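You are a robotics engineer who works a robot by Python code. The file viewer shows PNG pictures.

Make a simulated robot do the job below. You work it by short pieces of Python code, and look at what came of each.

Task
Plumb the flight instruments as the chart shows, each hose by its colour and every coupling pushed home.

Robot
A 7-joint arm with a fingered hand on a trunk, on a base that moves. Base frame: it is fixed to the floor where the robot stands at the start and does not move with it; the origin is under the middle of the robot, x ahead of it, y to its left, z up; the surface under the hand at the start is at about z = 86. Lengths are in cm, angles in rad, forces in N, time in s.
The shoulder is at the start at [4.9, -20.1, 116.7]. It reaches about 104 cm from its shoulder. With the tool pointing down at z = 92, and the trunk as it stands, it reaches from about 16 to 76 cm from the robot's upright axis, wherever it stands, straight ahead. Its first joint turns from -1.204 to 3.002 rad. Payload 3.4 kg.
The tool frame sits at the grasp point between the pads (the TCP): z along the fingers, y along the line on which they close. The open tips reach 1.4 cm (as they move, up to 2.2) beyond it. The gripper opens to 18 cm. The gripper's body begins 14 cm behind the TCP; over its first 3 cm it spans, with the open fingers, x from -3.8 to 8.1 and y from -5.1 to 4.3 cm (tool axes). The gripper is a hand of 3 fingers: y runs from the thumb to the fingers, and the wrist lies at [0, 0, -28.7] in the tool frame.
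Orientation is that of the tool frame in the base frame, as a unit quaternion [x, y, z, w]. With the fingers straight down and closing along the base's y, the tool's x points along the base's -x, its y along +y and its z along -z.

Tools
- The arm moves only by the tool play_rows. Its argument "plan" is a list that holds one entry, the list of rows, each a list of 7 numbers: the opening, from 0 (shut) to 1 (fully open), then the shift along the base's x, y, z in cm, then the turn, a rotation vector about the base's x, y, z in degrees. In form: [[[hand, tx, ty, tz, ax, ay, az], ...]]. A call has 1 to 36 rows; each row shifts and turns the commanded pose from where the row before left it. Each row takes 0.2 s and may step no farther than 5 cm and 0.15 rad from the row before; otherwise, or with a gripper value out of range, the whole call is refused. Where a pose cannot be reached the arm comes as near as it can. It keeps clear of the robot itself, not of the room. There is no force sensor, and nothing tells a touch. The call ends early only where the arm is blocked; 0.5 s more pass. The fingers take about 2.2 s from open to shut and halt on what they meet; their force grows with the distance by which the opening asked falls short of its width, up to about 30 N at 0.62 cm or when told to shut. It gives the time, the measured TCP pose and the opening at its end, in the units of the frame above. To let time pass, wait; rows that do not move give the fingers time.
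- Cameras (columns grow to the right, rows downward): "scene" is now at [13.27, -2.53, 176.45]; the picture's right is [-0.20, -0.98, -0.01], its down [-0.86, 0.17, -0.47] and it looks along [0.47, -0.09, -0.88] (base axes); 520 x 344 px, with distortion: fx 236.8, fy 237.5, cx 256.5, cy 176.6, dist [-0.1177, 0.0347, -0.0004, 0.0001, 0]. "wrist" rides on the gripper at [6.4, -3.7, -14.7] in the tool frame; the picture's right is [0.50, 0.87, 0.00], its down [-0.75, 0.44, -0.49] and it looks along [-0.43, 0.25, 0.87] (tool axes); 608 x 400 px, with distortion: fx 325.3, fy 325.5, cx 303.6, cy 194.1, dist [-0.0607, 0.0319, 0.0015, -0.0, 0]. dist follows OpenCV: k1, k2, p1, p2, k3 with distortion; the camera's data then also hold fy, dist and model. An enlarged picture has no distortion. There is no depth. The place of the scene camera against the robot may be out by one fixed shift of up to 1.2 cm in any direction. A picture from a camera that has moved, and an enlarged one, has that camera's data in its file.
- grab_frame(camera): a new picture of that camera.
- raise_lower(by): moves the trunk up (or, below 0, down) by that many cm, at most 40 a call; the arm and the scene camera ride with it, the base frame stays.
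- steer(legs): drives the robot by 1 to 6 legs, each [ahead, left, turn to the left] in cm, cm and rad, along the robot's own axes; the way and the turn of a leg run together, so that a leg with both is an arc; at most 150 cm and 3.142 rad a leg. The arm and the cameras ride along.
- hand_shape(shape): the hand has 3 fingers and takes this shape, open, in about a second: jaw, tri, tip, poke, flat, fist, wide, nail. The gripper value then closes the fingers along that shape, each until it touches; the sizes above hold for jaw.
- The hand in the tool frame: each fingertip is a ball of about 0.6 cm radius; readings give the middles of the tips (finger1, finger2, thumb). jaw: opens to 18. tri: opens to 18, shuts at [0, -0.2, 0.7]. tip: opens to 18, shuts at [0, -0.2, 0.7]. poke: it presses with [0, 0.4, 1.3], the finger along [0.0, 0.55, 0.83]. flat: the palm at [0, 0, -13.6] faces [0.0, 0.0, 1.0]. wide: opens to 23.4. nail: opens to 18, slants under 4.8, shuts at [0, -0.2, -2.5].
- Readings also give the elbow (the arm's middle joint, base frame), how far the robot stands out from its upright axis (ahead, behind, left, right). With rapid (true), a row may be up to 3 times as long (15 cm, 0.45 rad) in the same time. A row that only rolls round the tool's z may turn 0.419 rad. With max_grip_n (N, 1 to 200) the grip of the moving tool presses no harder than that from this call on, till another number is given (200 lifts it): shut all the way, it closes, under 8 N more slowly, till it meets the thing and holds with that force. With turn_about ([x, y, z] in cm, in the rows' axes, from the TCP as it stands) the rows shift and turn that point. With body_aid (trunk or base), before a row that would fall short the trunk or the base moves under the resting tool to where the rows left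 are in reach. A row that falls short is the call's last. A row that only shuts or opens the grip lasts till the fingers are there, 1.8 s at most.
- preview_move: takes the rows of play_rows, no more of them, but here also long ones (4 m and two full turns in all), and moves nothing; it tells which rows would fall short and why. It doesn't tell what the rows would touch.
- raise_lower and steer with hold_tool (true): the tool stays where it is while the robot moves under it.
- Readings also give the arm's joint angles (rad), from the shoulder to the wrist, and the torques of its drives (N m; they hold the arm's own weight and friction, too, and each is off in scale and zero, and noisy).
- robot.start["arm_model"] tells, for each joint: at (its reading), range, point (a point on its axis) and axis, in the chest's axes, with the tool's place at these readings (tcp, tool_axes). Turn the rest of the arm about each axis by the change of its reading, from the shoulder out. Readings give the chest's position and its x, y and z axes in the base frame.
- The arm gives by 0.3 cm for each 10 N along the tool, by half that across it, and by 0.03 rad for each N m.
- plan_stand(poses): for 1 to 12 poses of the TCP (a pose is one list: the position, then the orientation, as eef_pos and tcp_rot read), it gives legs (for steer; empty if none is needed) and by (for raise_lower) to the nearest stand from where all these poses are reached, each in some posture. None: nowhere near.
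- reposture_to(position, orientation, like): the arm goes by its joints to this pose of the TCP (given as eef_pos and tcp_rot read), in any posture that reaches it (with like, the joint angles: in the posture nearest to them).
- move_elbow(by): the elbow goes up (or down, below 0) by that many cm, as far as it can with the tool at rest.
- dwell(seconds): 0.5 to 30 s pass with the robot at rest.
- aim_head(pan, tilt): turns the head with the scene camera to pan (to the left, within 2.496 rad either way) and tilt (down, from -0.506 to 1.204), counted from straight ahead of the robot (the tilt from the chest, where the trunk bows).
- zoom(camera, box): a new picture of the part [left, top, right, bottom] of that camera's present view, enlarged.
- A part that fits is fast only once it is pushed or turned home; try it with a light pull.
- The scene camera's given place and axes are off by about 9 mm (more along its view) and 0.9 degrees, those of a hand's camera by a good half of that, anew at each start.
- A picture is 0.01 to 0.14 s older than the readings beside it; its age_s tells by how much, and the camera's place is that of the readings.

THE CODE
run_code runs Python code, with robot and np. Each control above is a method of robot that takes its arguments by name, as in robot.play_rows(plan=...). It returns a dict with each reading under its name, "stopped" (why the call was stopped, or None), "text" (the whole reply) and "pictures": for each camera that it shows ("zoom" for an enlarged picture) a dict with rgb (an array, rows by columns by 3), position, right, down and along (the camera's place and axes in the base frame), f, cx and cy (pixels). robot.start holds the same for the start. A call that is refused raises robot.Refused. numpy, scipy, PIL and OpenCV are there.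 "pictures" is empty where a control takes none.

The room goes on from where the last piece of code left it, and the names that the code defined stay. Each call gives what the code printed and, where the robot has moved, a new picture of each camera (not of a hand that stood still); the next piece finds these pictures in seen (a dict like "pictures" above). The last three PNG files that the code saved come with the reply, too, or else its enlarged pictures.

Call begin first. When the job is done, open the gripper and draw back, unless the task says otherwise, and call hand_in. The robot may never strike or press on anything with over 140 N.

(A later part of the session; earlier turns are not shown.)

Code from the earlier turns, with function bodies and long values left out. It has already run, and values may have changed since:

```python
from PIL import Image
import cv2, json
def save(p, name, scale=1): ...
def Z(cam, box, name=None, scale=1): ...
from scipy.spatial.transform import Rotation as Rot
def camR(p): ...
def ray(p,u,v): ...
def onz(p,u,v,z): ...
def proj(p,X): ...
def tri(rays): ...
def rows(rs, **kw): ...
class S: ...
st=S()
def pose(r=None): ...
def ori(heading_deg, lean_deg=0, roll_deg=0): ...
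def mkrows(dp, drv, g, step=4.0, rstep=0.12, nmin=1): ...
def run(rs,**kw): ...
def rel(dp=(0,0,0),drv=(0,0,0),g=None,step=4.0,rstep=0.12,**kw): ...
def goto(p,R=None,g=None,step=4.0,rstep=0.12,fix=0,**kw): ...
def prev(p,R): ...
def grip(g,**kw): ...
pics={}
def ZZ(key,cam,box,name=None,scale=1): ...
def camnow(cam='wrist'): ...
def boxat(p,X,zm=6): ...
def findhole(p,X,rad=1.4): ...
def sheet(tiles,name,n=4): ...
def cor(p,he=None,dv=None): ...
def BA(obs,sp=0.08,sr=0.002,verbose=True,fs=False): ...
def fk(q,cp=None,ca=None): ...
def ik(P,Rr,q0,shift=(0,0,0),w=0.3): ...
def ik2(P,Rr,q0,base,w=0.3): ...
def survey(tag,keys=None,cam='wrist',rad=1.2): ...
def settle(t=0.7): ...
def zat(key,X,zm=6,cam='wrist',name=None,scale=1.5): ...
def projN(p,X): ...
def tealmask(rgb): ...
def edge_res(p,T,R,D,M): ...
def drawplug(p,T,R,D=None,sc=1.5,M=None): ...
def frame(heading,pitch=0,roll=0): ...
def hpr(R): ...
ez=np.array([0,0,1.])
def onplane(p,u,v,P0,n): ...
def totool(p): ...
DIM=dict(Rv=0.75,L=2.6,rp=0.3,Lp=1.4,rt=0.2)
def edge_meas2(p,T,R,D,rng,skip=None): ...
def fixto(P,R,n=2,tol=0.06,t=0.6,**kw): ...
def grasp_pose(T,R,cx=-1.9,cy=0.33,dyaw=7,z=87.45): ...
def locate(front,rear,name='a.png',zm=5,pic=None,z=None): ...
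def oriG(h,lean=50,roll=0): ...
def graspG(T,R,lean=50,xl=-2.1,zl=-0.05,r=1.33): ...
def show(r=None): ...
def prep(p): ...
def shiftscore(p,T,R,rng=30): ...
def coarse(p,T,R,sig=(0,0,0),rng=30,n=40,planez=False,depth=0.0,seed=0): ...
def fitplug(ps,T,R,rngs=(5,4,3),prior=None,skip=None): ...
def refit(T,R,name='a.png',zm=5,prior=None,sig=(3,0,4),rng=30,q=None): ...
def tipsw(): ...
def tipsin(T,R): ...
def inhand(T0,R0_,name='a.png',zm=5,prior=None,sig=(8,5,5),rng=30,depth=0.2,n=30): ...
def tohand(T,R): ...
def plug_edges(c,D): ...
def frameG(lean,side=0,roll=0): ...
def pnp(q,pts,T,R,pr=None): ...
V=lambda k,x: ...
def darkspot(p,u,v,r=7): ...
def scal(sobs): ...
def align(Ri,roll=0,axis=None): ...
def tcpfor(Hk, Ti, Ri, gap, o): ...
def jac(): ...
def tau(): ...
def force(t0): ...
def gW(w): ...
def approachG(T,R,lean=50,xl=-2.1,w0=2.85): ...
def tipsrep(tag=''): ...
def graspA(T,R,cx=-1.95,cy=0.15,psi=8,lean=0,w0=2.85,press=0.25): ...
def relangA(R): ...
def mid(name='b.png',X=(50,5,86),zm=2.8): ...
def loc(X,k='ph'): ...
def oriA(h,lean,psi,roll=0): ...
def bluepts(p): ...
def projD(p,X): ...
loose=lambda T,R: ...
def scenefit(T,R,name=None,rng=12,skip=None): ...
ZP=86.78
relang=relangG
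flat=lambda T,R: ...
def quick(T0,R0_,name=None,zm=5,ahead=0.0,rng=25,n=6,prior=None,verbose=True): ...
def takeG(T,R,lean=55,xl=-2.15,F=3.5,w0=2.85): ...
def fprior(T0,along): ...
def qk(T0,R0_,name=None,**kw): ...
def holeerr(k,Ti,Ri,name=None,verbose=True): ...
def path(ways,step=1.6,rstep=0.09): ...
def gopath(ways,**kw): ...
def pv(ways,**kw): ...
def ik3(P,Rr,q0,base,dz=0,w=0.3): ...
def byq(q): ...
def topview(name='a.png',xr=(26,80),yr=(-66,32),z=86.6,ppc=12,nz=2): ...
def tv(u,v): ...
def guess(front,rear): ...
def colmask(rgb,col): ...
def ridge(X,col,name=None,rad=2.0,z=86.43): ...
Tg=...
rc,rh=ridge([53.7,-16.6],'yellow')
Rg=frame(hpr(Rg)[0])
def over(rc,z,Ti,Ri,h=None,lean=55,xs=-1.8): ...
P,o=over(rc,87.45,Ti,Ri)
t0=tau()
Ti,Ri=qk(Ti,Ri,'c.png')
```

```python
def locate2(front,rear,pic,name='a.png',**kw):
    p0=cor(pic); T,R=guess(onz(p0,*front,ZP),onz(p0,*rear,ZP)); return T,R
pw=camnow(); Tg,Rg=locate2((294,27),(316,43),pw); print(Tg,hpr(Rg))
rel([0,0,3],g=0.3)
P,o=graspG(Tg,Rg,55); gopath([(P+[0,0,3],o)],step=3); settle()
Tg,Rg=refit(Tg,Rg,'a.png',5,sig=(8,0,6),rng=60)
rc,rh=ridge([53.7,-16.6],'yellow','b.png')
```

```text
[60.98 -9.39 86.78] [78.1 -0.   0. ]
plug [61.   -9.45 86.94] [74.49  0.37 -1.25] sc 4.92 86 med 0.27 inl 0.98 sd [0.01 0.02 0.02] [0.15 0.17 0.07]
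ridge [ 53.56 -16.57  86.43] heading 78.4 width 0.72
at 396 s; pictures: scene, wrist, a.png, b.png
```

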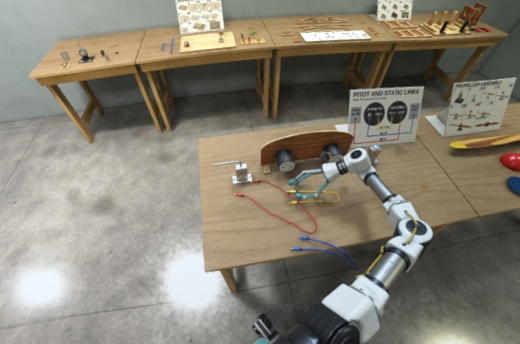

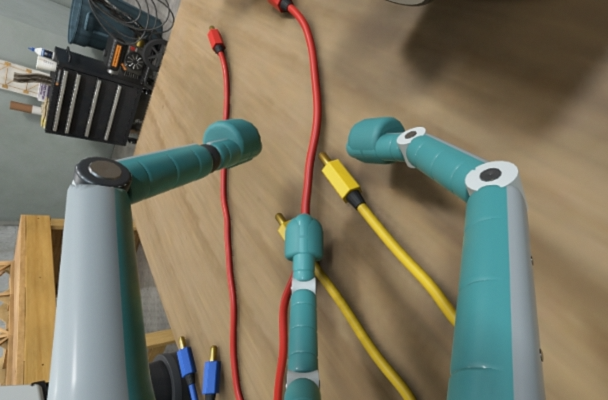

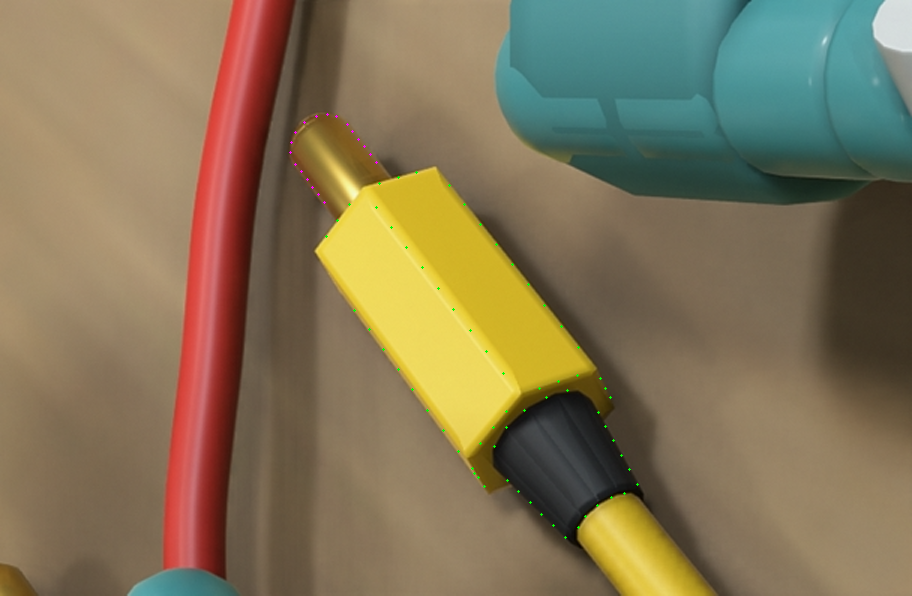

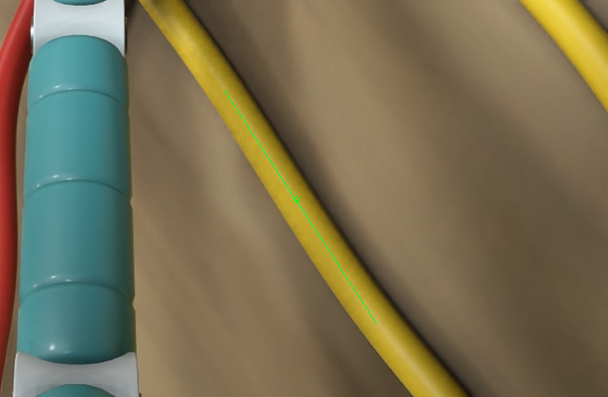

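```python
DIM0={k:v/0.99 for k,v in DIM.items()}
def setcol(c):
    st.col=c
    for k in DIM0: DIM[k]=DIM0[k]*{'red':0.992,'yellow':1.008,'blue':1.0}[c]
setcol('yellow'); ZP=86.75
flat=lambda T,R: np.array([(T[2]-ZP)/0.03,hpr(R)[1]/1])
qg=cor(pics['g']); refit(Tg,Rg,None,q=qg,prior=lambda T,R:np.array([0.]))
Tg,Rg=refit(onplane(qg,*projN(qg,Tg)[0],np.array([0,0,ZP]),ez),Rg,None,q=qg); Rg=frame(hpr(Rg)[0])
def takeG(T,R,lean=52,xl=-2.05,F=3.5,w0=2.85):
    t0=approachG(T,R,lean,xl,w0); s_=np.sin(np.radians(lean))
    rel([0,0,-0.25*(w0-2.1)*s_-0.1],g=gW(2.1),max_grip_n=F); settle(0.5); print(st.last['grip_width'],tipsin(T,R),force(t0))
    rel([0,0,-0.15],g=gW(1.6)); rel(); settle(0.5); print(st.last['grip_width'],tipsin(T,R),force(t0))
    grip(0.0); settle(0.6); print(st.last['grip_width'],tipsin(T,R),force(t0))
    return t0
t0=takeG(Tg,Rg)
Ti,Ri=qk(*tohand(Tg,Rg),'a.png')
rel([0,0,0.6],step=0.3); rel([0,0,0.9],step=0.5); settle(0.5)
Ti,Ri=qk(Ti,Ri,'b.png')
```

```text
plug [60.94 -9.26 86.72] [74.66  0.02 -1.36] sc 4.61 86 med 0.24 inl 0.97 sd [0.01 0.02 0.02] [0.16 0.15 0.08]
plug [60.95 -9.29 86.74] [74.74 -0.12 -1.43] sc 4.98 86 med 0.25 inl 0.95 sd [0.   0.01 0.01] [0.12 0.15 0.06]
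above [[-2.37, -1.82, 0.44], [-2.33, 1.79, 0.42], [-0.31, 0.01, 2.85]]
down [ 60.39 -11.52  87.88] [[-2.36, -1.84, 0.02], [-2.35, 1.75, -0.1], [-0.33, -0.03, 2.33]] [-0.34 -0.08  1.78]
2.06 [[-2.23, -1.52, -0.01], [-2.34, 1.23, -0.12], [-0.74, -0.13, 1.88]] [0.35 1.11 2.77]
1.84 [[-2.13, -1.03, -0.05], [-2.21, 1.3, -0.13], [-1.3, 0.12, 1.19]] [ 0.03 -0.53  1.57]
1.84 [[-2.13, -1.03, -0.05], [-2.21, 1.3, -0.13], [-1.3, 0.12, 1.19]] [-0.05 -0.54  1.61]
t 415.5 w 1.84 T [ 0.04 -0.9   2.38] lean/side [52.1  0.8] world hpr [75.1 -0.4 -0. ] sc 3.30 n 44 inl 0.86 tips [[-2.18, -1.05, -0.03], [-2.24, 1.28, -0.1], [-1.35, 0.1, 1.23]]
t 420.7 w 1.84 T [ 0.08 -0.97  2.42] lean/side [49.2  0.3] world hpr [74.6  2.5 -0. ] sc 3.12 n 46 inl 0.80 tips [[-2.25, -1.03, 0.06], [-2.33, 1.3, -0.01], [-1.36, 0.12, 1.27]]
at 422 s; pictures: scene, wrist, a.png, b.png
```

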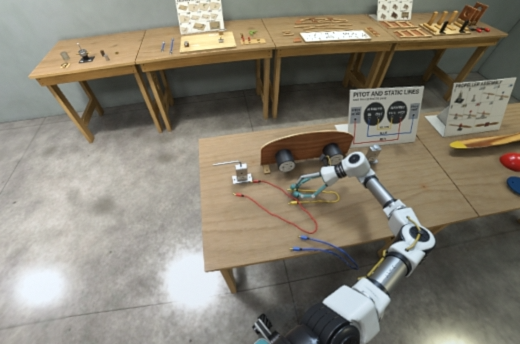

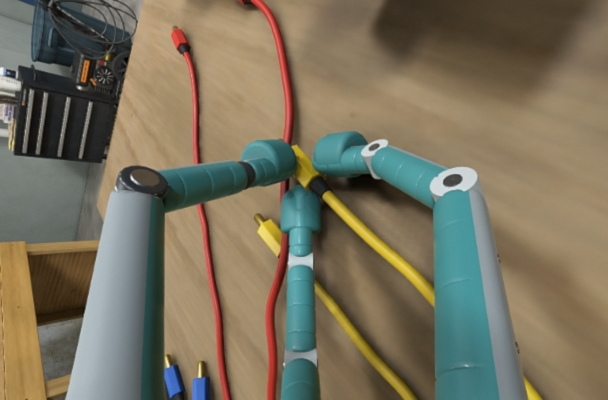

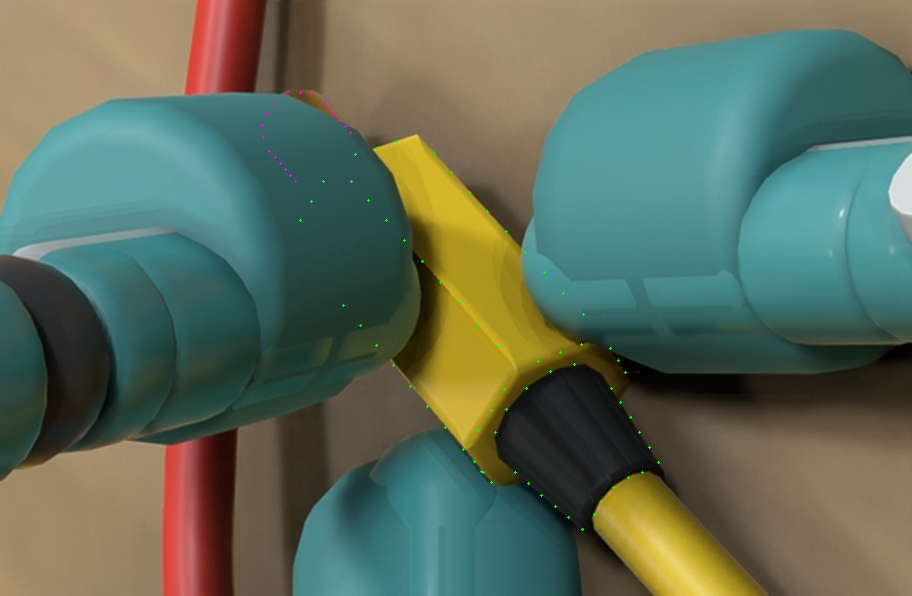

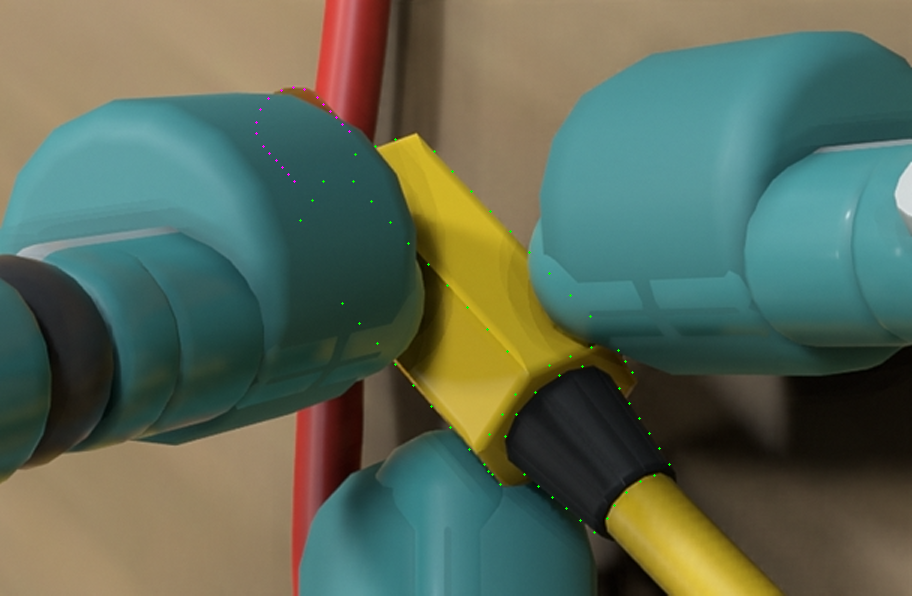

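```python
def onridge(rc,Ti,Ri,h=None,lean=52,ztop=86.72,xs=-1.9,via=None):
    P,o=over(rc,ztop+0.65+0.6,Ti,Ri,h,lean,xs)
    gopath(([(via,o)] if via is not None else [])+[(P,o)],step=1.2); settle(0.6)
    if st.last['grip_width']<1.2: print('LOST'); return Ti,Ri
    P,o=over(rc,ztop+0.65,Ti,Ri,h,lean,xs); st.t0=tau(); goto(P,o,step=0.3); settle(0.6)
    Ti,Ri=qk(Ti,Ri,'a.png'); print(pose()[0]+pose()[1].apply(Ti+Ri[:,0]*xs),rc,force(st.t0))
    return Ti,Ri
Ti,Ri=onridge(rc,Ti,Ri,via=pose()[0]+[-2,-4,0])
```

```text
t 430.1 w 1.84 T [ 0.02 -1.14  2.43] lean/side [49.3  0.2] world hpr [75.6  2.6 -0.7] sc 3.08 n 44 inl 0.84 tips [[-2.37, -1.09, -0.08], [-2.46, 1.24, -0.12], [-1.49, 0.05, 1.15]]
[ 53.54 -16.34  87.52] [ 53.56 -16.57  86.43] [-0.16 -0.39  0.17]
at 431 s; pictures: scene, wrist, a.png
```

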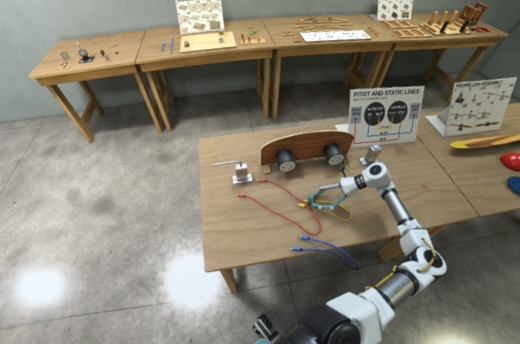

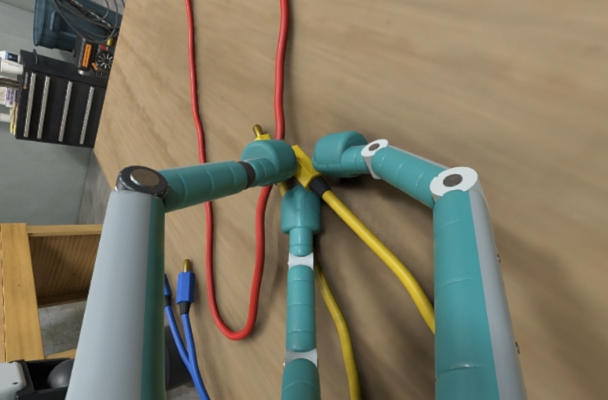

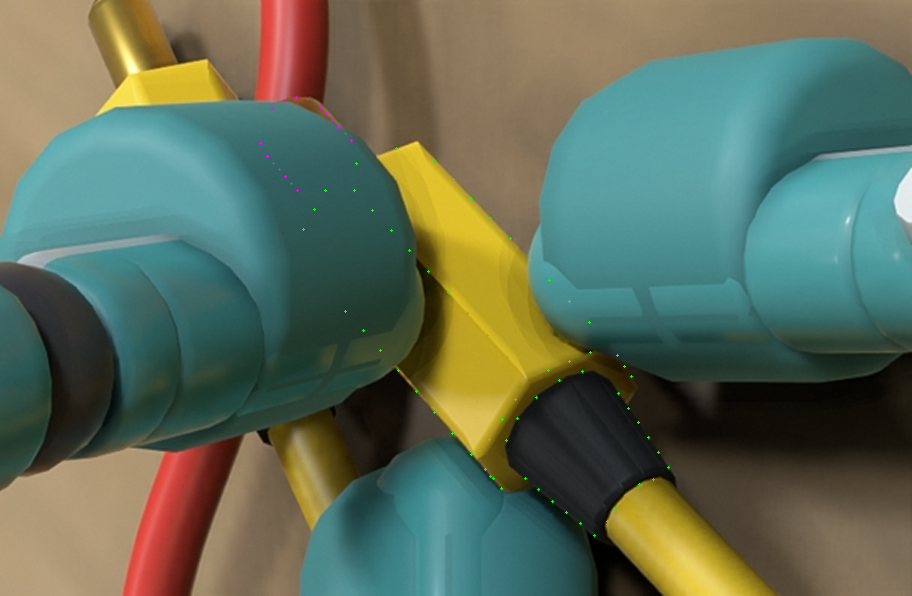

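```python
rel([0,0,0.6],step=0.3); settle(0.5)
q=cor(pics['ih']); A=onz(q,300/1.5,425/1.5,86.72); B=onz(q,333/1.5,500/1.5,86.65); print(A,B)
pw=cor(seen['wrist']|{'cam':'wrist','tcp':pose()}); C=onz(pw,320,275,86.45); D=onz(pw,335,310,86.42); print(C,D)
print(pose()[0]+pose()[1].apply(Ti+Ri[:,0]*-1.9))
```

```text
[ 51.81 -13.65  86.72] [ 51.38 -14.28  86.65]
[ 48.39 -19.08  86.45] [ 47.31 -20.91  86.42]
[ 53.54 -16.25  88.11]
at 435 s; pictures: scene, wrist
```

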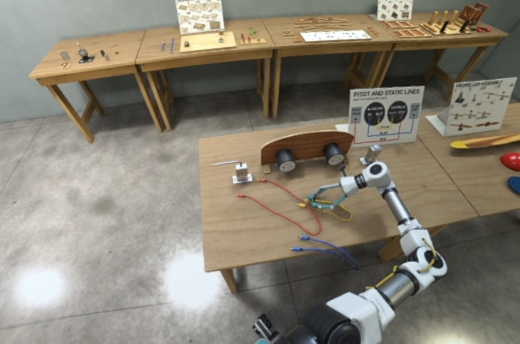

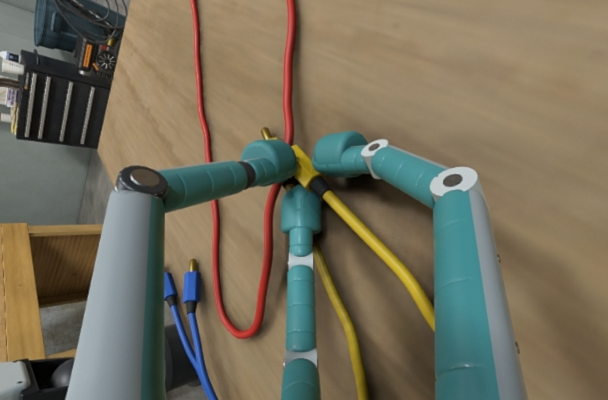

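```python
def linefit(q,m,X,z,rad):
    v,u=np.nonzero(m); d=np.c_[(u-q['cx'])/q['f'],(v-q['cy'])/q['f'],np.ones(len(u))]@camR(q).T; W=q['position']+d*((z-q['position'][2])/d[:,2])[:,None]
    X=np.array([X[0],X[1],z]); c=W[np.argmin(np.linalg.norm(W-X,axis=1))]
    for _ in range(3):
        s_=W[np.linalg.norm(W-c,axis=1)<rad]; m_=s_.mean(0); dv=np.linalg.svd(s_-m_,full_matrices=False)[2][0]; dv*=np.sign(dv[1]+1e-9); nv=np.cross(ez,dv); o_=(s_-m_)@nv
        m_=m_+nv*(np.percentile(o_,3)+np.percentile(o_,97))/2; c=m_+dv*((X-m_)@dv)
    return c,dv
def ridge2(X,col,rad=2.0,name=None):
    X=np.array([X[0],X[1],86.6]); qa=cor(zat('r',X,3.5)); qb=cor(zat('rs',X,6,'scene')); cl=lambda q:cv2.morphologyEx(colmask(q['rgb'],col).astype(np.uint8),cv2.MORPH_CLOSE,np.ones((3,3),np.uint8))>0
    ma,mb=cl(qa),cl(qb); out=[]
    for z in (86.4,87.0,87.6):
        ca,da=linefit(qa,ma,X,z,rad); cb,db=linefit(qb,mb,X,z,rad); out.append((z,ca,cb,(ca-cb)@np.cross(ez,db))); print(z,ca,cb,round(out[-1][3],2),np.degrees(np.arctan2([da[1],db[1]],[da[0],db[0]])))
    if name: Image.fromarray(np.vstack([qa['rgb'],cv2.resize(qb['rgb'],(608,400))])).save(name)
    return out
out=ridge2([61,-6.5],'red',name='a.png')
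```

```text
86.4 [61.86 -8.14 86.4 ] [62.28 -8.33 86.4 ] 0.39 [27.64 34.91]
87.0 [62.23 -8.65 87.  ] [62.1  -8.01 87.  ] -0.6 [29.88 36.09]
87.6 [62.68 -9.05 87.6 ] [61.91 -7.69 87.6 ] -1.55 [33.27 37.17]
at 439 s; pictures: a.png
```

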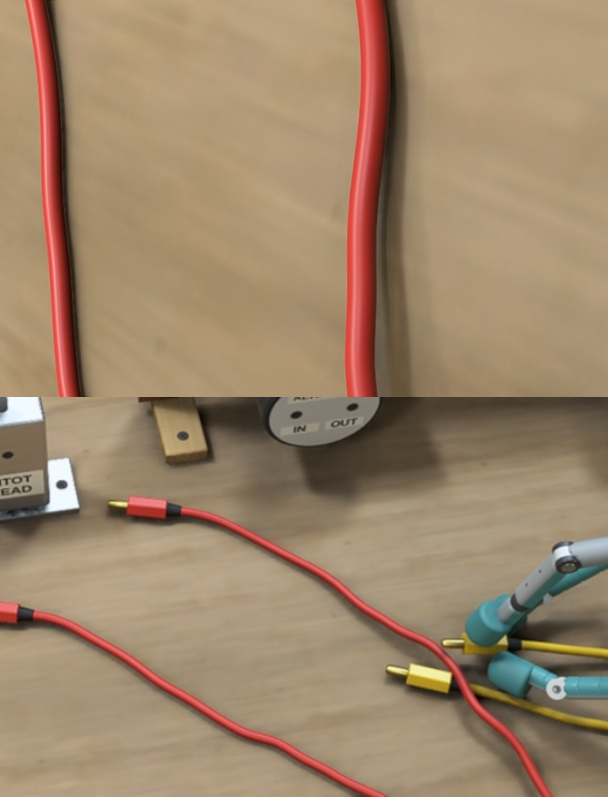

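```python
P,o=over([63.3,-7.4],88.3,Ti,Ri,52,52,-1.9)
gopath([(pose()[0]+[2,0,0.6],oriG(70,52)),(P,o)],step=1.0,rstep=0.06); settle(0.6)
Ti,Ri=qk(Ti,Ri,'b.png'); print(pose()[0]+pose()[1].apply(Ti+Ri[:,0]*-1.9))
p=zat('s',[60,-8,87],5,'scene','a.png',2)
```

```text
t 445.3 w 1.85 T [-0.21 -0.94  2.26] lean/side [49.   5.3] world hpr [57.1  2.9  1.6] sc 2.65 n 43 inl 0.86 tips [[-2.23, -1.19, 0.03], [-2.25, 1.2, -0.16], [-1.23, -0.02, 1.19]]
[63.29 -7.56 88.17]
at 449 s; pictures: scene, wrist, b.png, a.png
```

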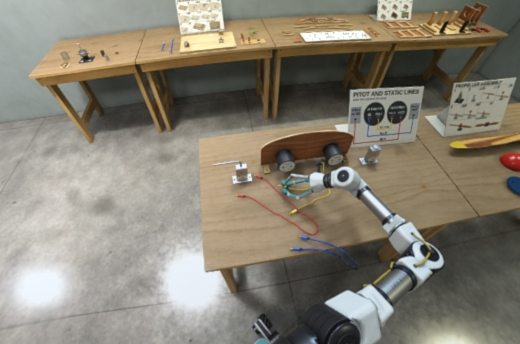

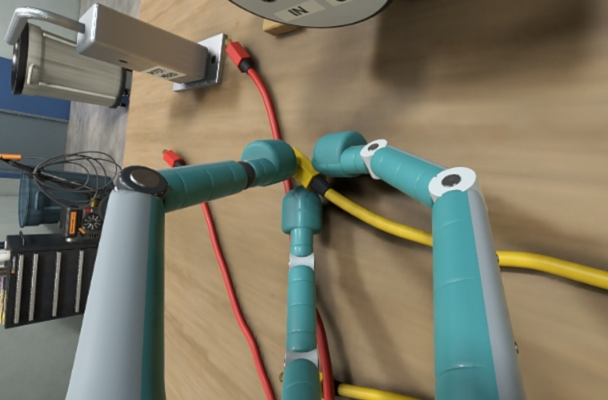

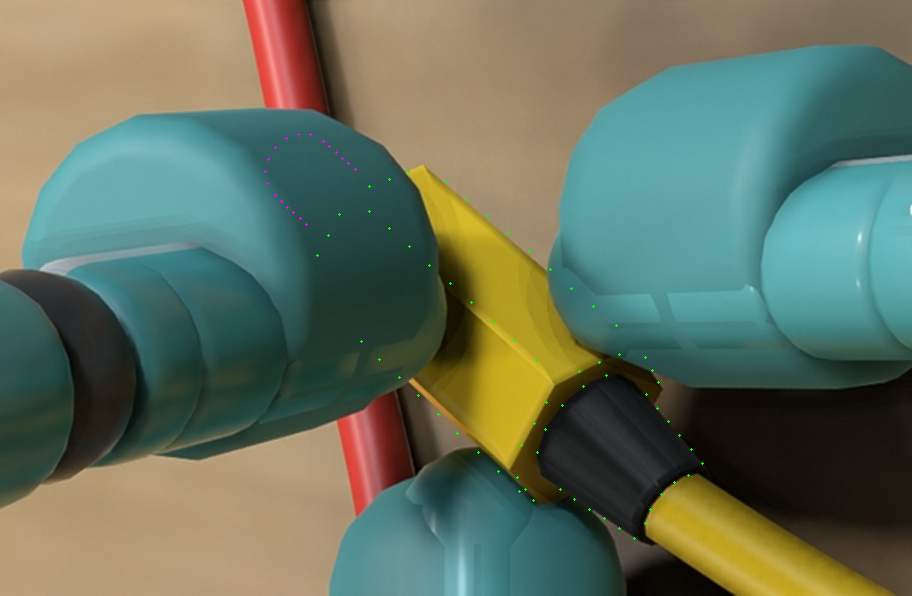

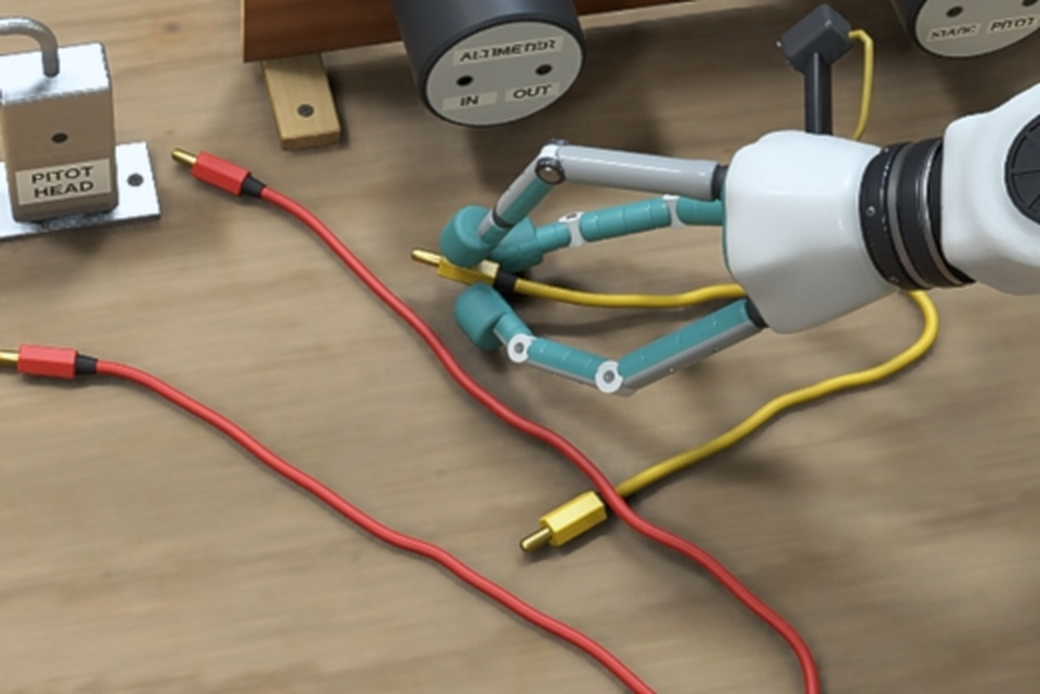

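```python
q=cor(pics['ih']); qs_=cor(pics['s'])
for z in (86.4,86.7,87.0):
    A=onz(q,288/1.5,50/1.5,z); B=onz(q,378/1.5,450/1.5,z); C=onz(qs_,390/2,295/2,z); D=onz(qs_,465/2,382/2,z); d=(A-B)/np.linalg.norm(A-B); n_=np.cross(ez,d)
    print(z,A,B,C,D,np.degrees(np.arctan2(d[1],d[0])).round(1),((C-A)@n_).round(2),((D-A)@n_).round(2))
```

```text
86.4 [66.51 -2.51 86.4 ] [62.71 -4.13 86.4 ] [64.37 -3.58 86.4 ] [58.9  -5.42 86.4 ] 23.0 -0.14 0.3
86.7 [66.43 -2.86 86.7 ] [62.71 -4.44 86.7 ] [64.18 -3.5  86.7 ] [58.73 -5.34 86.7 ] 23.0 0.29 0.73
87.0 [66.35 -3.2  87.  ] [62.7  -4.75 87.  ] [63.99 -3.42 87.  ] [58.56 -5.25 87.  ] 23.0 0.72 1.16
at 449 s; pictures: none, as the robot has not moved
```

```python
rc=np.array([62.7,-4.15,86.4])
P,o=over(rc,88.0,Ti,Ri,43,52,-2.0)
gopath([(P,o)],step=0.8,rstep=0.06); settle(0.6)
Ti,Ri=qk(Ti,Ri,'a.png'); q=st.qw; m=colmask(q['rgb'],'red'); c,dv=linefit(q,m,rc,86.42,4.0); X=pose()[0]+pose()[1].apply(Ti+Ri[:,0]*-2.0)
print(X,c,np.degrees(np.arctan2(dv[1],dv[0])),(c-X)@np.cross(ez,dv))
```

```text
t 453.6 w 1.46 T [-0.04 -1.08  2.34] lean/side [47.1  4.8] world hpr [47.7  5.3  2.2] sc 1.62 n 14 inl 0.64 tips [[-2.32, -0.79, 0.2], [-2.28, 0.9, 0.02], [-1.38, 0.05, 1.17]]
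[62.66 -4.21 88.17] [62.57 -3.81 86.42] 20.612718501090633 0.40232926239176064
at 454 s; pictures: scene, wrist, a.png
```

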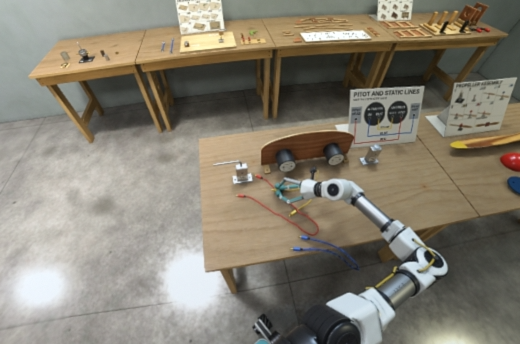

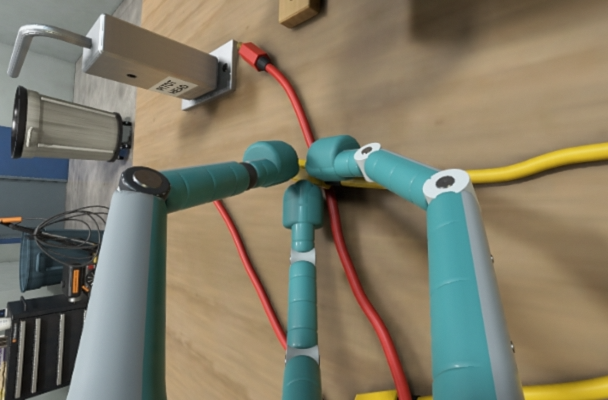

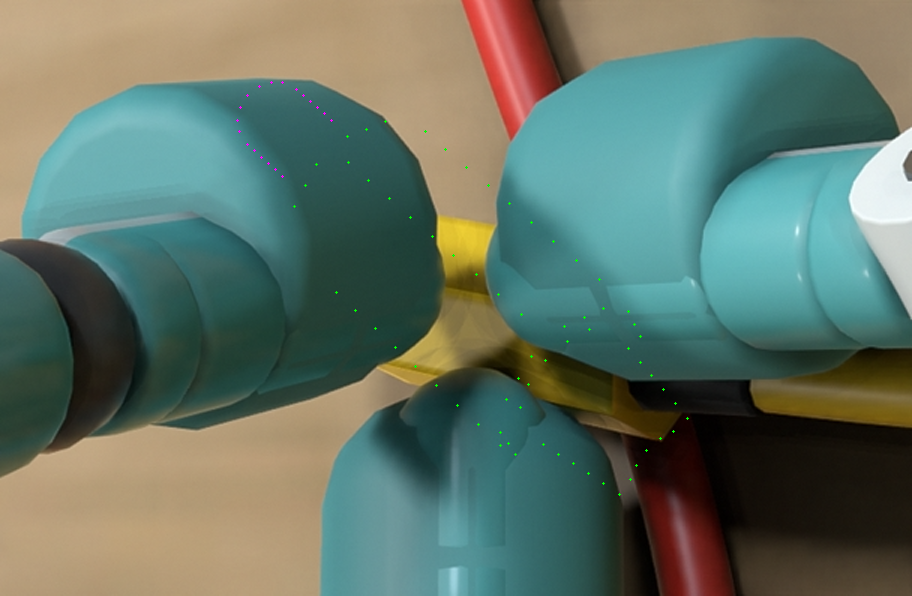

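```python
rel([0,0,-0.4],step=0.3); grip(0.2); settle(); rel([-2,-2,8],step=2); settle()
gopath([([42,-32,112],oriG(25,30))],step=4,rstep=0.12); settle(); topview()
```

```text
at 465 s; pictures: scene, wrist, a.png
```

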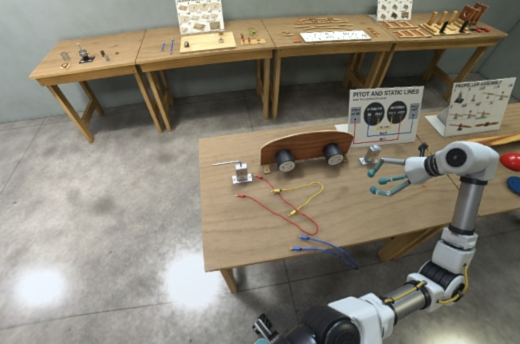

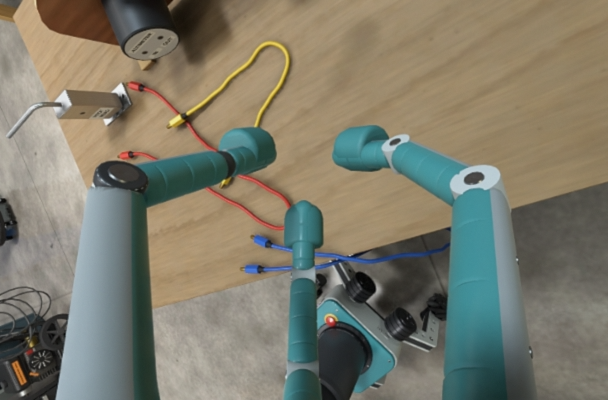

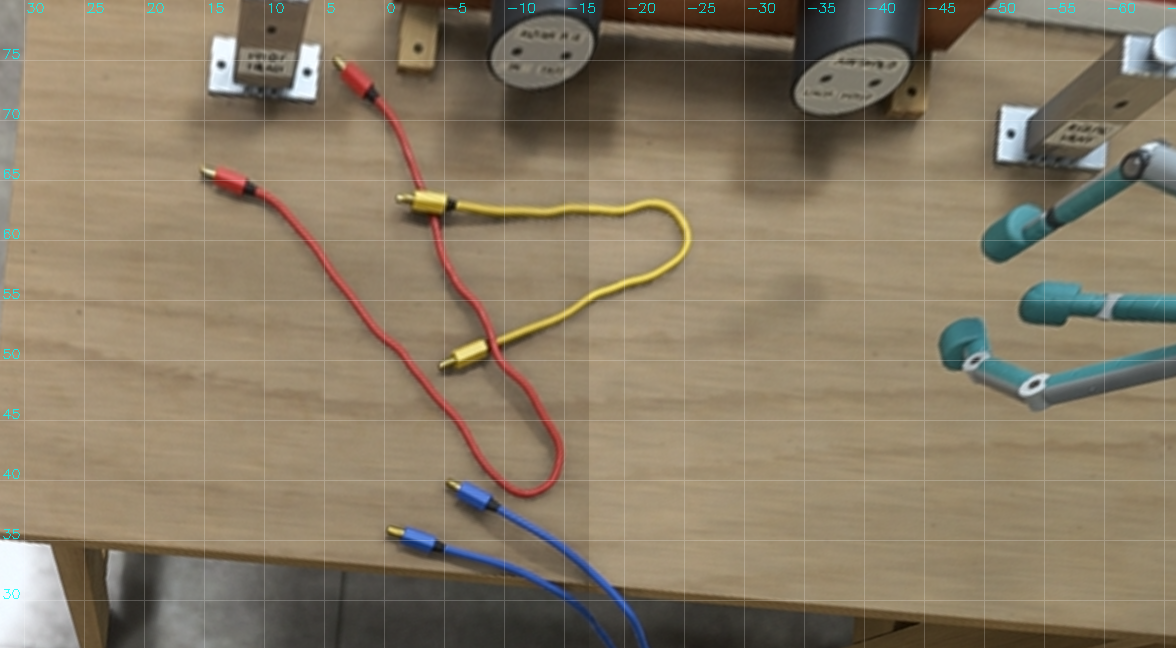

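```python
Tg,Rg=guess(tv(412,200),tv(446,203)); Tg=Tg+[-0.4,0.15,0.55]; print(Tg,hpr(Rg))
P,o=graspG(Tg,Rg,52)
grip(0.25)
if gopath([(P+[-8,-2,12],o),(P+[-1,0,3.5],o)],step=4,rstep=0.12):
    settle(); show()
    Tg,Rg=refit(Tg,Rg,'a.png',4.5,sig=(6,6,6),rng=60,prior=lambda T,R:np.array([(T[2]-87.35)/0.2]))
    q=cor(pics['g']); q2,T2,sc=scenefit(Tg,Rg,'b.png'); print(sc,T2-Tg,tri([ray(q,*projN(q,Tg)[0]),ray(q2,*projN(q2,T2)[0])]))
    c,dv=linefit(q,colmask(q['rgb'],'red'),Tg-Rg[:,0]*1.3,86.43,3.5); F_=frame(hpr(Rg)[0]); print('ridge in plug frame',F_.T@(c-Tg),F_.T@dv)
```

```text
[62.92 -2.31 87.3 ] [84.96 -0.    0.  ]
t 470.1 p [61.63 -4.42 90.78] zt head 84.8 lean 52.3 side -0.2 w 4.5 tips [[2.49, 1.45, 0.73], [-2.5, 1.48, 0.74], [-0.04, -2.94, 0.76]] q [-0.768, 1.625, 0.436, 1.211, -0.407, 1.237, -1.819] elbow [24.01, -28.38, 116.89]
plug [62.71 -1.94 87.26] [85.08  4.89  0.17] sc 4.56 86 med 0.41 inl 0.98 sd [0.01 0.02 0.02] [0.18 0.21 0.07]
4.324405369220229 [ 0.14 -0.24  0.15] (array([62.79, -2.15, 87.52]), [0.0019166863480717612, 0.001916686348076384])
ridge in plug frame [-1.67 -0.17 -0.83] [ 0.42 -0.91 -0.  ]
at 470 s; pictures: scene, wrist, a.png, b.png
```

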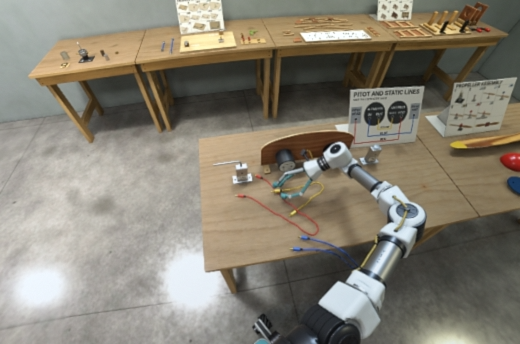

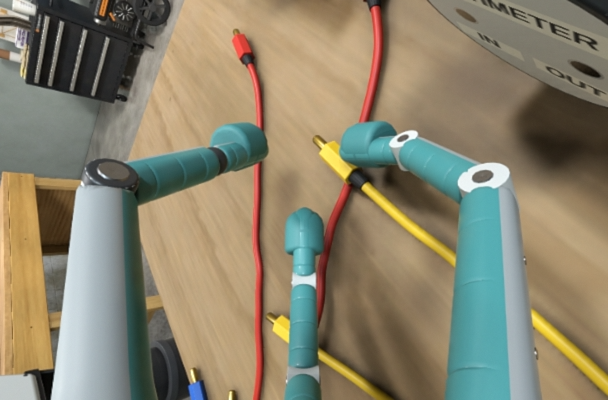

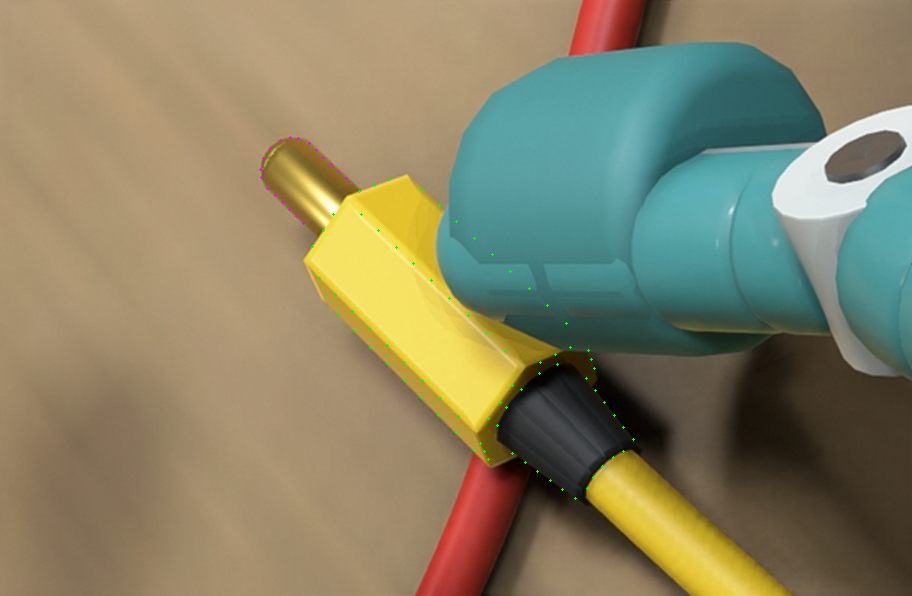

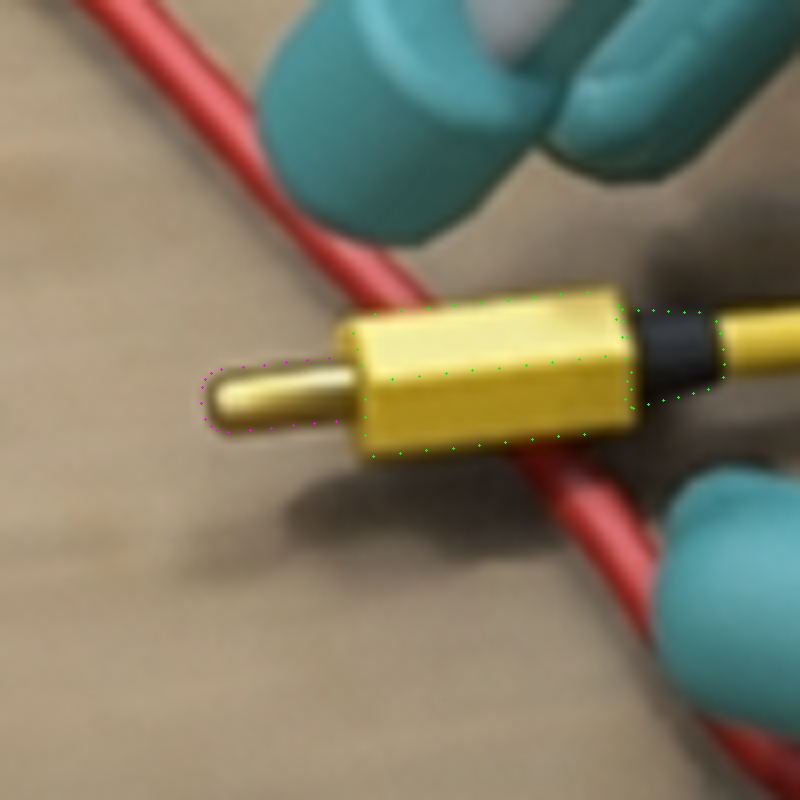

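```python
Tg=onplane(q,*projN(q,Tg)[0],np.array([0,0,87.45]),ez); print(Tg)
def poseG(T,h,lean,xl,zl,r,roll=0):
    # TCP pose that puts the mid of the two side tips at xl along the plug, at height zl
    o=oriG(h,lean,roll); M=np.array([T[0],T[1],0])+frame(h)@np.array([xl,0,0]); M[2]=zl
    return M-o.apply([0,0.5*r,0.72]),o
h=hpr(Rg)[0]; grip(gW(2.6))
P,o=poseG(Tg,h,55,-3.4,86.7,1.9)
fixto(P+[0,0,1.8],o,1,step=1.0); fixto(P+[0,0,0.5],o,2,step=0.5); t0=tau(); print(tipsin(Tg,Rg))
rel([0,0,P[2]-pose()[0][2]],step=0.25); settle(); print(tipsin(Tg,Rg),tipsw()[:,2],force(t0))
rel(frame(h)[:,0]*1.3,step=0.2); settle(); print(tipsw()[:,2],force(t0))
Tg2,Rg2=refit(Tg+Rg[:,0]*0.4,Rg,'a.png',4.5,sig=(4,4,4),rng=50,prior=lambda T,R:np.array([(T[2]-87.42)/0.06])); print(tipsin(Tg2,Rg2))
```

```text
[62.77 -2.09 87.45]
[[-3.44, -1.56, 0.07], [-3.56, 1.82, 0.0], [-1.67, -0.06, 2.33]]
[[-3.46, -1.49, -0.51], [-3.58, 1.89, -0.58], [-1.69, 0.01, 1.75]] [86.64 86.57 89.05] [ 0.32  0.51 -0.23]
[86.81 86.75 89.21] [0.03 0.48 0.01]
plug [62.65 -1.99 87.36] [85.88  4.93  1.75] sc 3.81 68 med 0.20 inl 0.90 sd [0.01 0.02 0.02] [0.21 0.17 0.09]
[[-2.3, -1.81, -0.3], [-2.38, 1.57, -0.45], [-0.5, -0.27, 1.91]]
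at 483 s; pictures: scene, wrist, a.png
```

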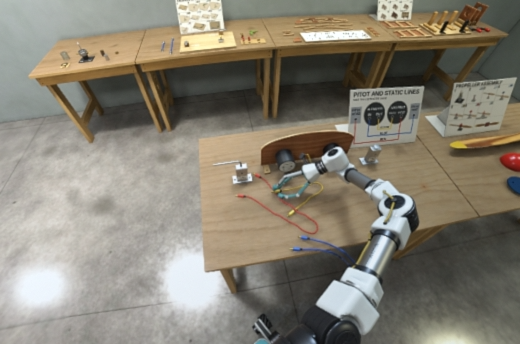

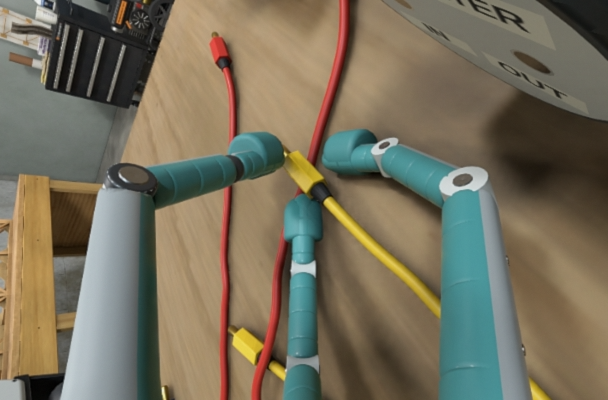

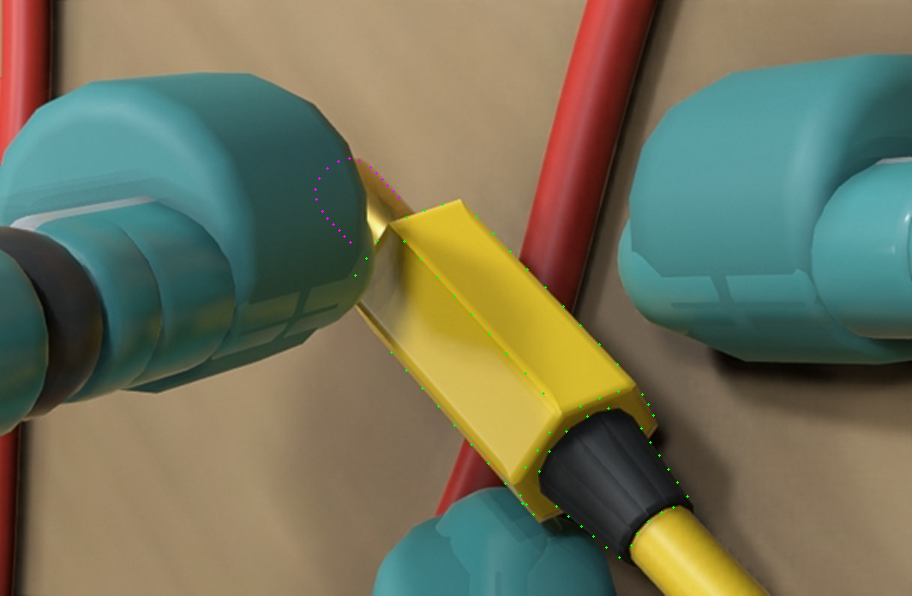

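```python
Tg,Rg=Tg2,Rg2
rel(frame(h)@np.array([0.25,0.08,-0.2]),step=0.2); settle(0.5); print(tipsin(Tg,Rg),force(t0))
rel([0,0,-0.15],g=gW(1.8),max_grip_n=5); rel(); settle(0.5); print(st.last['grip_width'],tipsin(Tg,Rg),force(t0))
grip(0.0); settle(0.6); print(st.last['grip_width'],tipsin(Tg,Rg),force(t0))
def fprior(T0,along):
    tp=np.array(st.last['fingertips'])
    def f(T,R):
        a=R[:,0]; d=[np.linalg.norm((t-T)-a*((t-T)@a)) for t in tp]
        return np.array([((T-T0)@along)/0.25,(d[2]-(d[0]+d[1])/2)/0.08,(d[0]-d[1]+0.1)/0.15])
    return f
Ti,Ri=qk(*tohand(Tg,Rg),'a.png',n=12)
rel([0,0,1.2],step=0.4); settle(0.5); grip(0.0,max_grip_n=8); settle(1.5)
Ti,Ri=qk(Ti,Ri,'b.png',n=12); print(st.last['fingertips'])
```

```text
[[-2.11, -1.85, -0.48], [-2.17, 1.56, -0.68], [-0.3, -0.16, 1.68]] [0.17 0.32 2.85]
2.0 [[-2.1, -1.1, -0.26], [-2.08, 1.09, -0.39], [-0.83, -0.0, 1.07]] [0.08 0.32 0.68]
2.0 [[-2.1, -1.1, -0.26], [-2.08, 1.09, -0.39], [-0.83, -0.0, 1.07]] [0.19 0.42 0.54]
t 487.3 w 2.00 T [-0.09 -0.8   1.87] lean/side [55.8  1.6] world hpr [86.8 -0.8  0.7] sc 3.07 n 46 inl 0.89 tips [[-1.9, -1.12, -0.35], [-1.84, 1.07, -0.44], [-0.76, -0.06, 1.12]]
t 491.8 w 1.92 T [-0.15 -0.7   1.89] lean/side [62.6  4.3] world hpr [89.5 -7.6  4.3] sc 2.22 n 32 inl 0.62 tips [[-1.89, -0.94, -0.38], [-1.76, 0.96, -0.62], [-0.95, 0.05, 1.08]]
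[[0.9, 0.53, 0.48], [-1.01, 0.63, 0.52], [-0.06, -1.23, 0.55]]
at 493 s; pictures: scene, wrist, a.png, b.png
```

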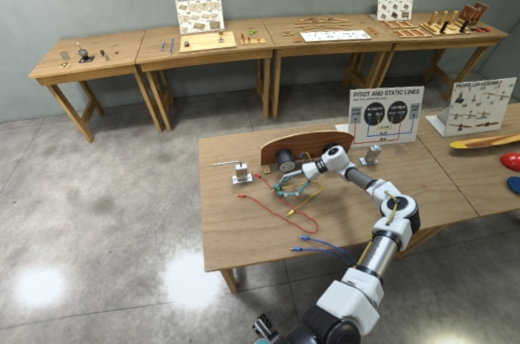

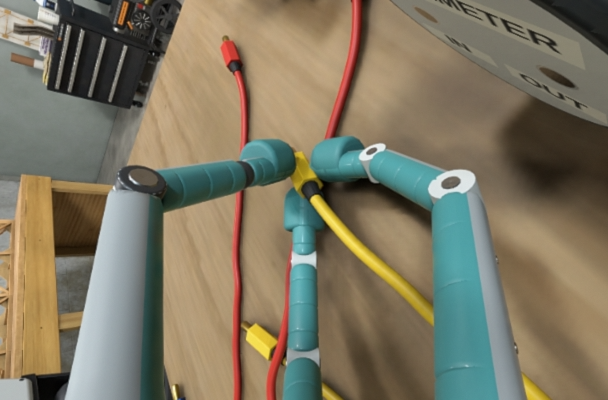

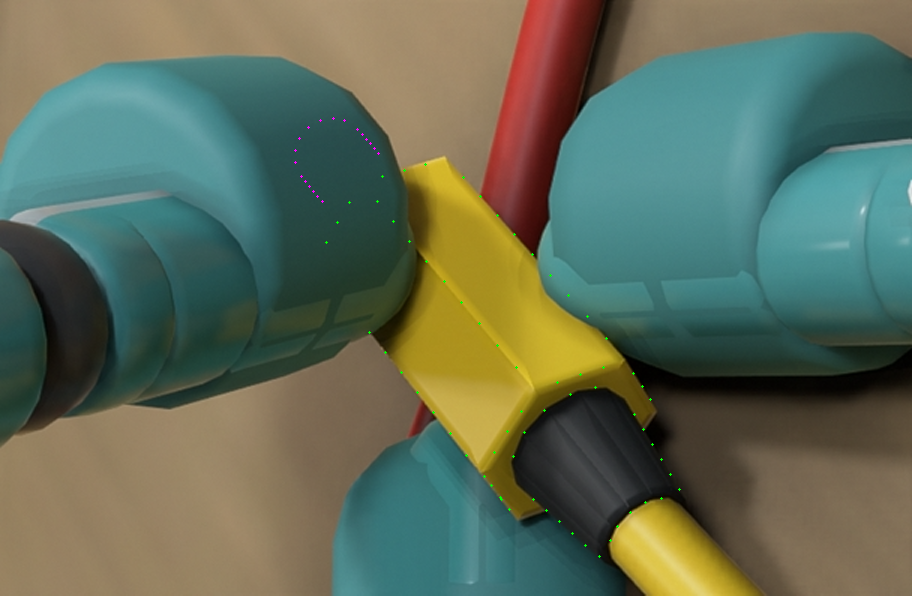

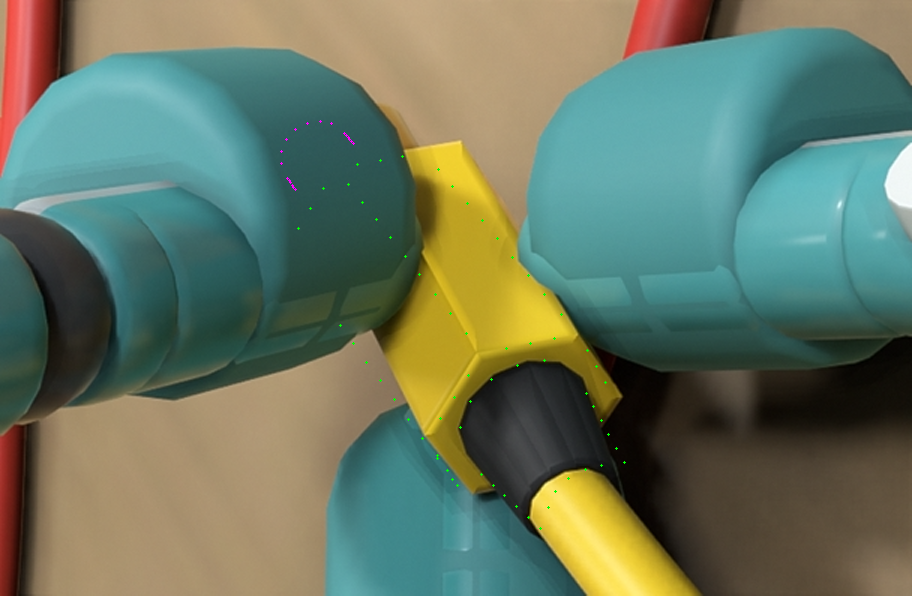

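```python
def center_on_tips(T,R):
    tp=np.array(st.last['fingertips']); c=tp.mean(0); a=R[:,0]; return c+a*((T-c)@a)
def widefit(T0,R0_,name='a.png',q=None,pitches=(0,8,16,24),n=12,sig=(6,4,4)):
    if q is None:
        b=boxat(st.w0,T0-R0_[:,0]*1.2,5); st.qw=cor(ZZ('ih','wrist',b)); q=totool(st.qw)
    st.q=q; best=None
    for dp in pitches:
        R1=R0_@Rot.from_euler('y',dp,degrees=True).as_matrix(); T1=center_on_tips(T0-R0_[:,0]*1.5+R1[:,0]*1.5,R1)
        sc,T,R=coarse(q,T1,R1,sig,25,n=n); T,R,_,info=fitplug([q],T,R,prior=fprior(T1,q['along'])); sc2=shiftscore(q,T,R,0)[0]
        if best is None or sc2>best[0]: best=(sc2,T,R,info)
    sc,T,R,info=best; Rm=pose()[1].as_matrix(); st.sc=sc
    if name: Image.fromarray(drawplug(q,T,R)).save(name)
    print('t %.1f w %.2f'%(st.last['t'],st.last['grip_width']),'T',T,'lean/side',np.array(relang(R)).round(1),'world hpr',hpr(Rm@R).round(1),'sc %.2f n %d inl %.2f'%(sc,info['n'],info['inl']),'tips',np.array([R.T@(np.array(t)-T) for t in st.last['fingertips']]).round(2).tolist())
    return T,R
Ti,Ri=widefit(Ti,Ri,'a.png')
settle(5)
Ti,Ri=qk(Ti,Ri,'b.png',n=12)
```

```text
t 491.8 w 1.92 T [-0.12 -0.27  1.79] lean/side [77.9  7.5] world hpr [ 93.3 -22.8   2.5] sc 2.87 n 51 inl 0.57 tips [[-1.57, -0.82, -0.52], [-1.3, 1.07, -0.61], [-1.01, 0.06, 1.19]]
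t 504.9 w 1.87 T [-0.09 -0.18  1.81] lean/side [81.8  6.3] world hpr [ 92.2 -26.7   0.8] sc 2.92 n 57 inl 0.58 tips [[-1.51, -0.94, -0.37], [-1.33, 0.94, -0.48], [-1.03, -0.04, 1.1]]
at 506 s; pictures: scene, wrist, a.png, b.png
```

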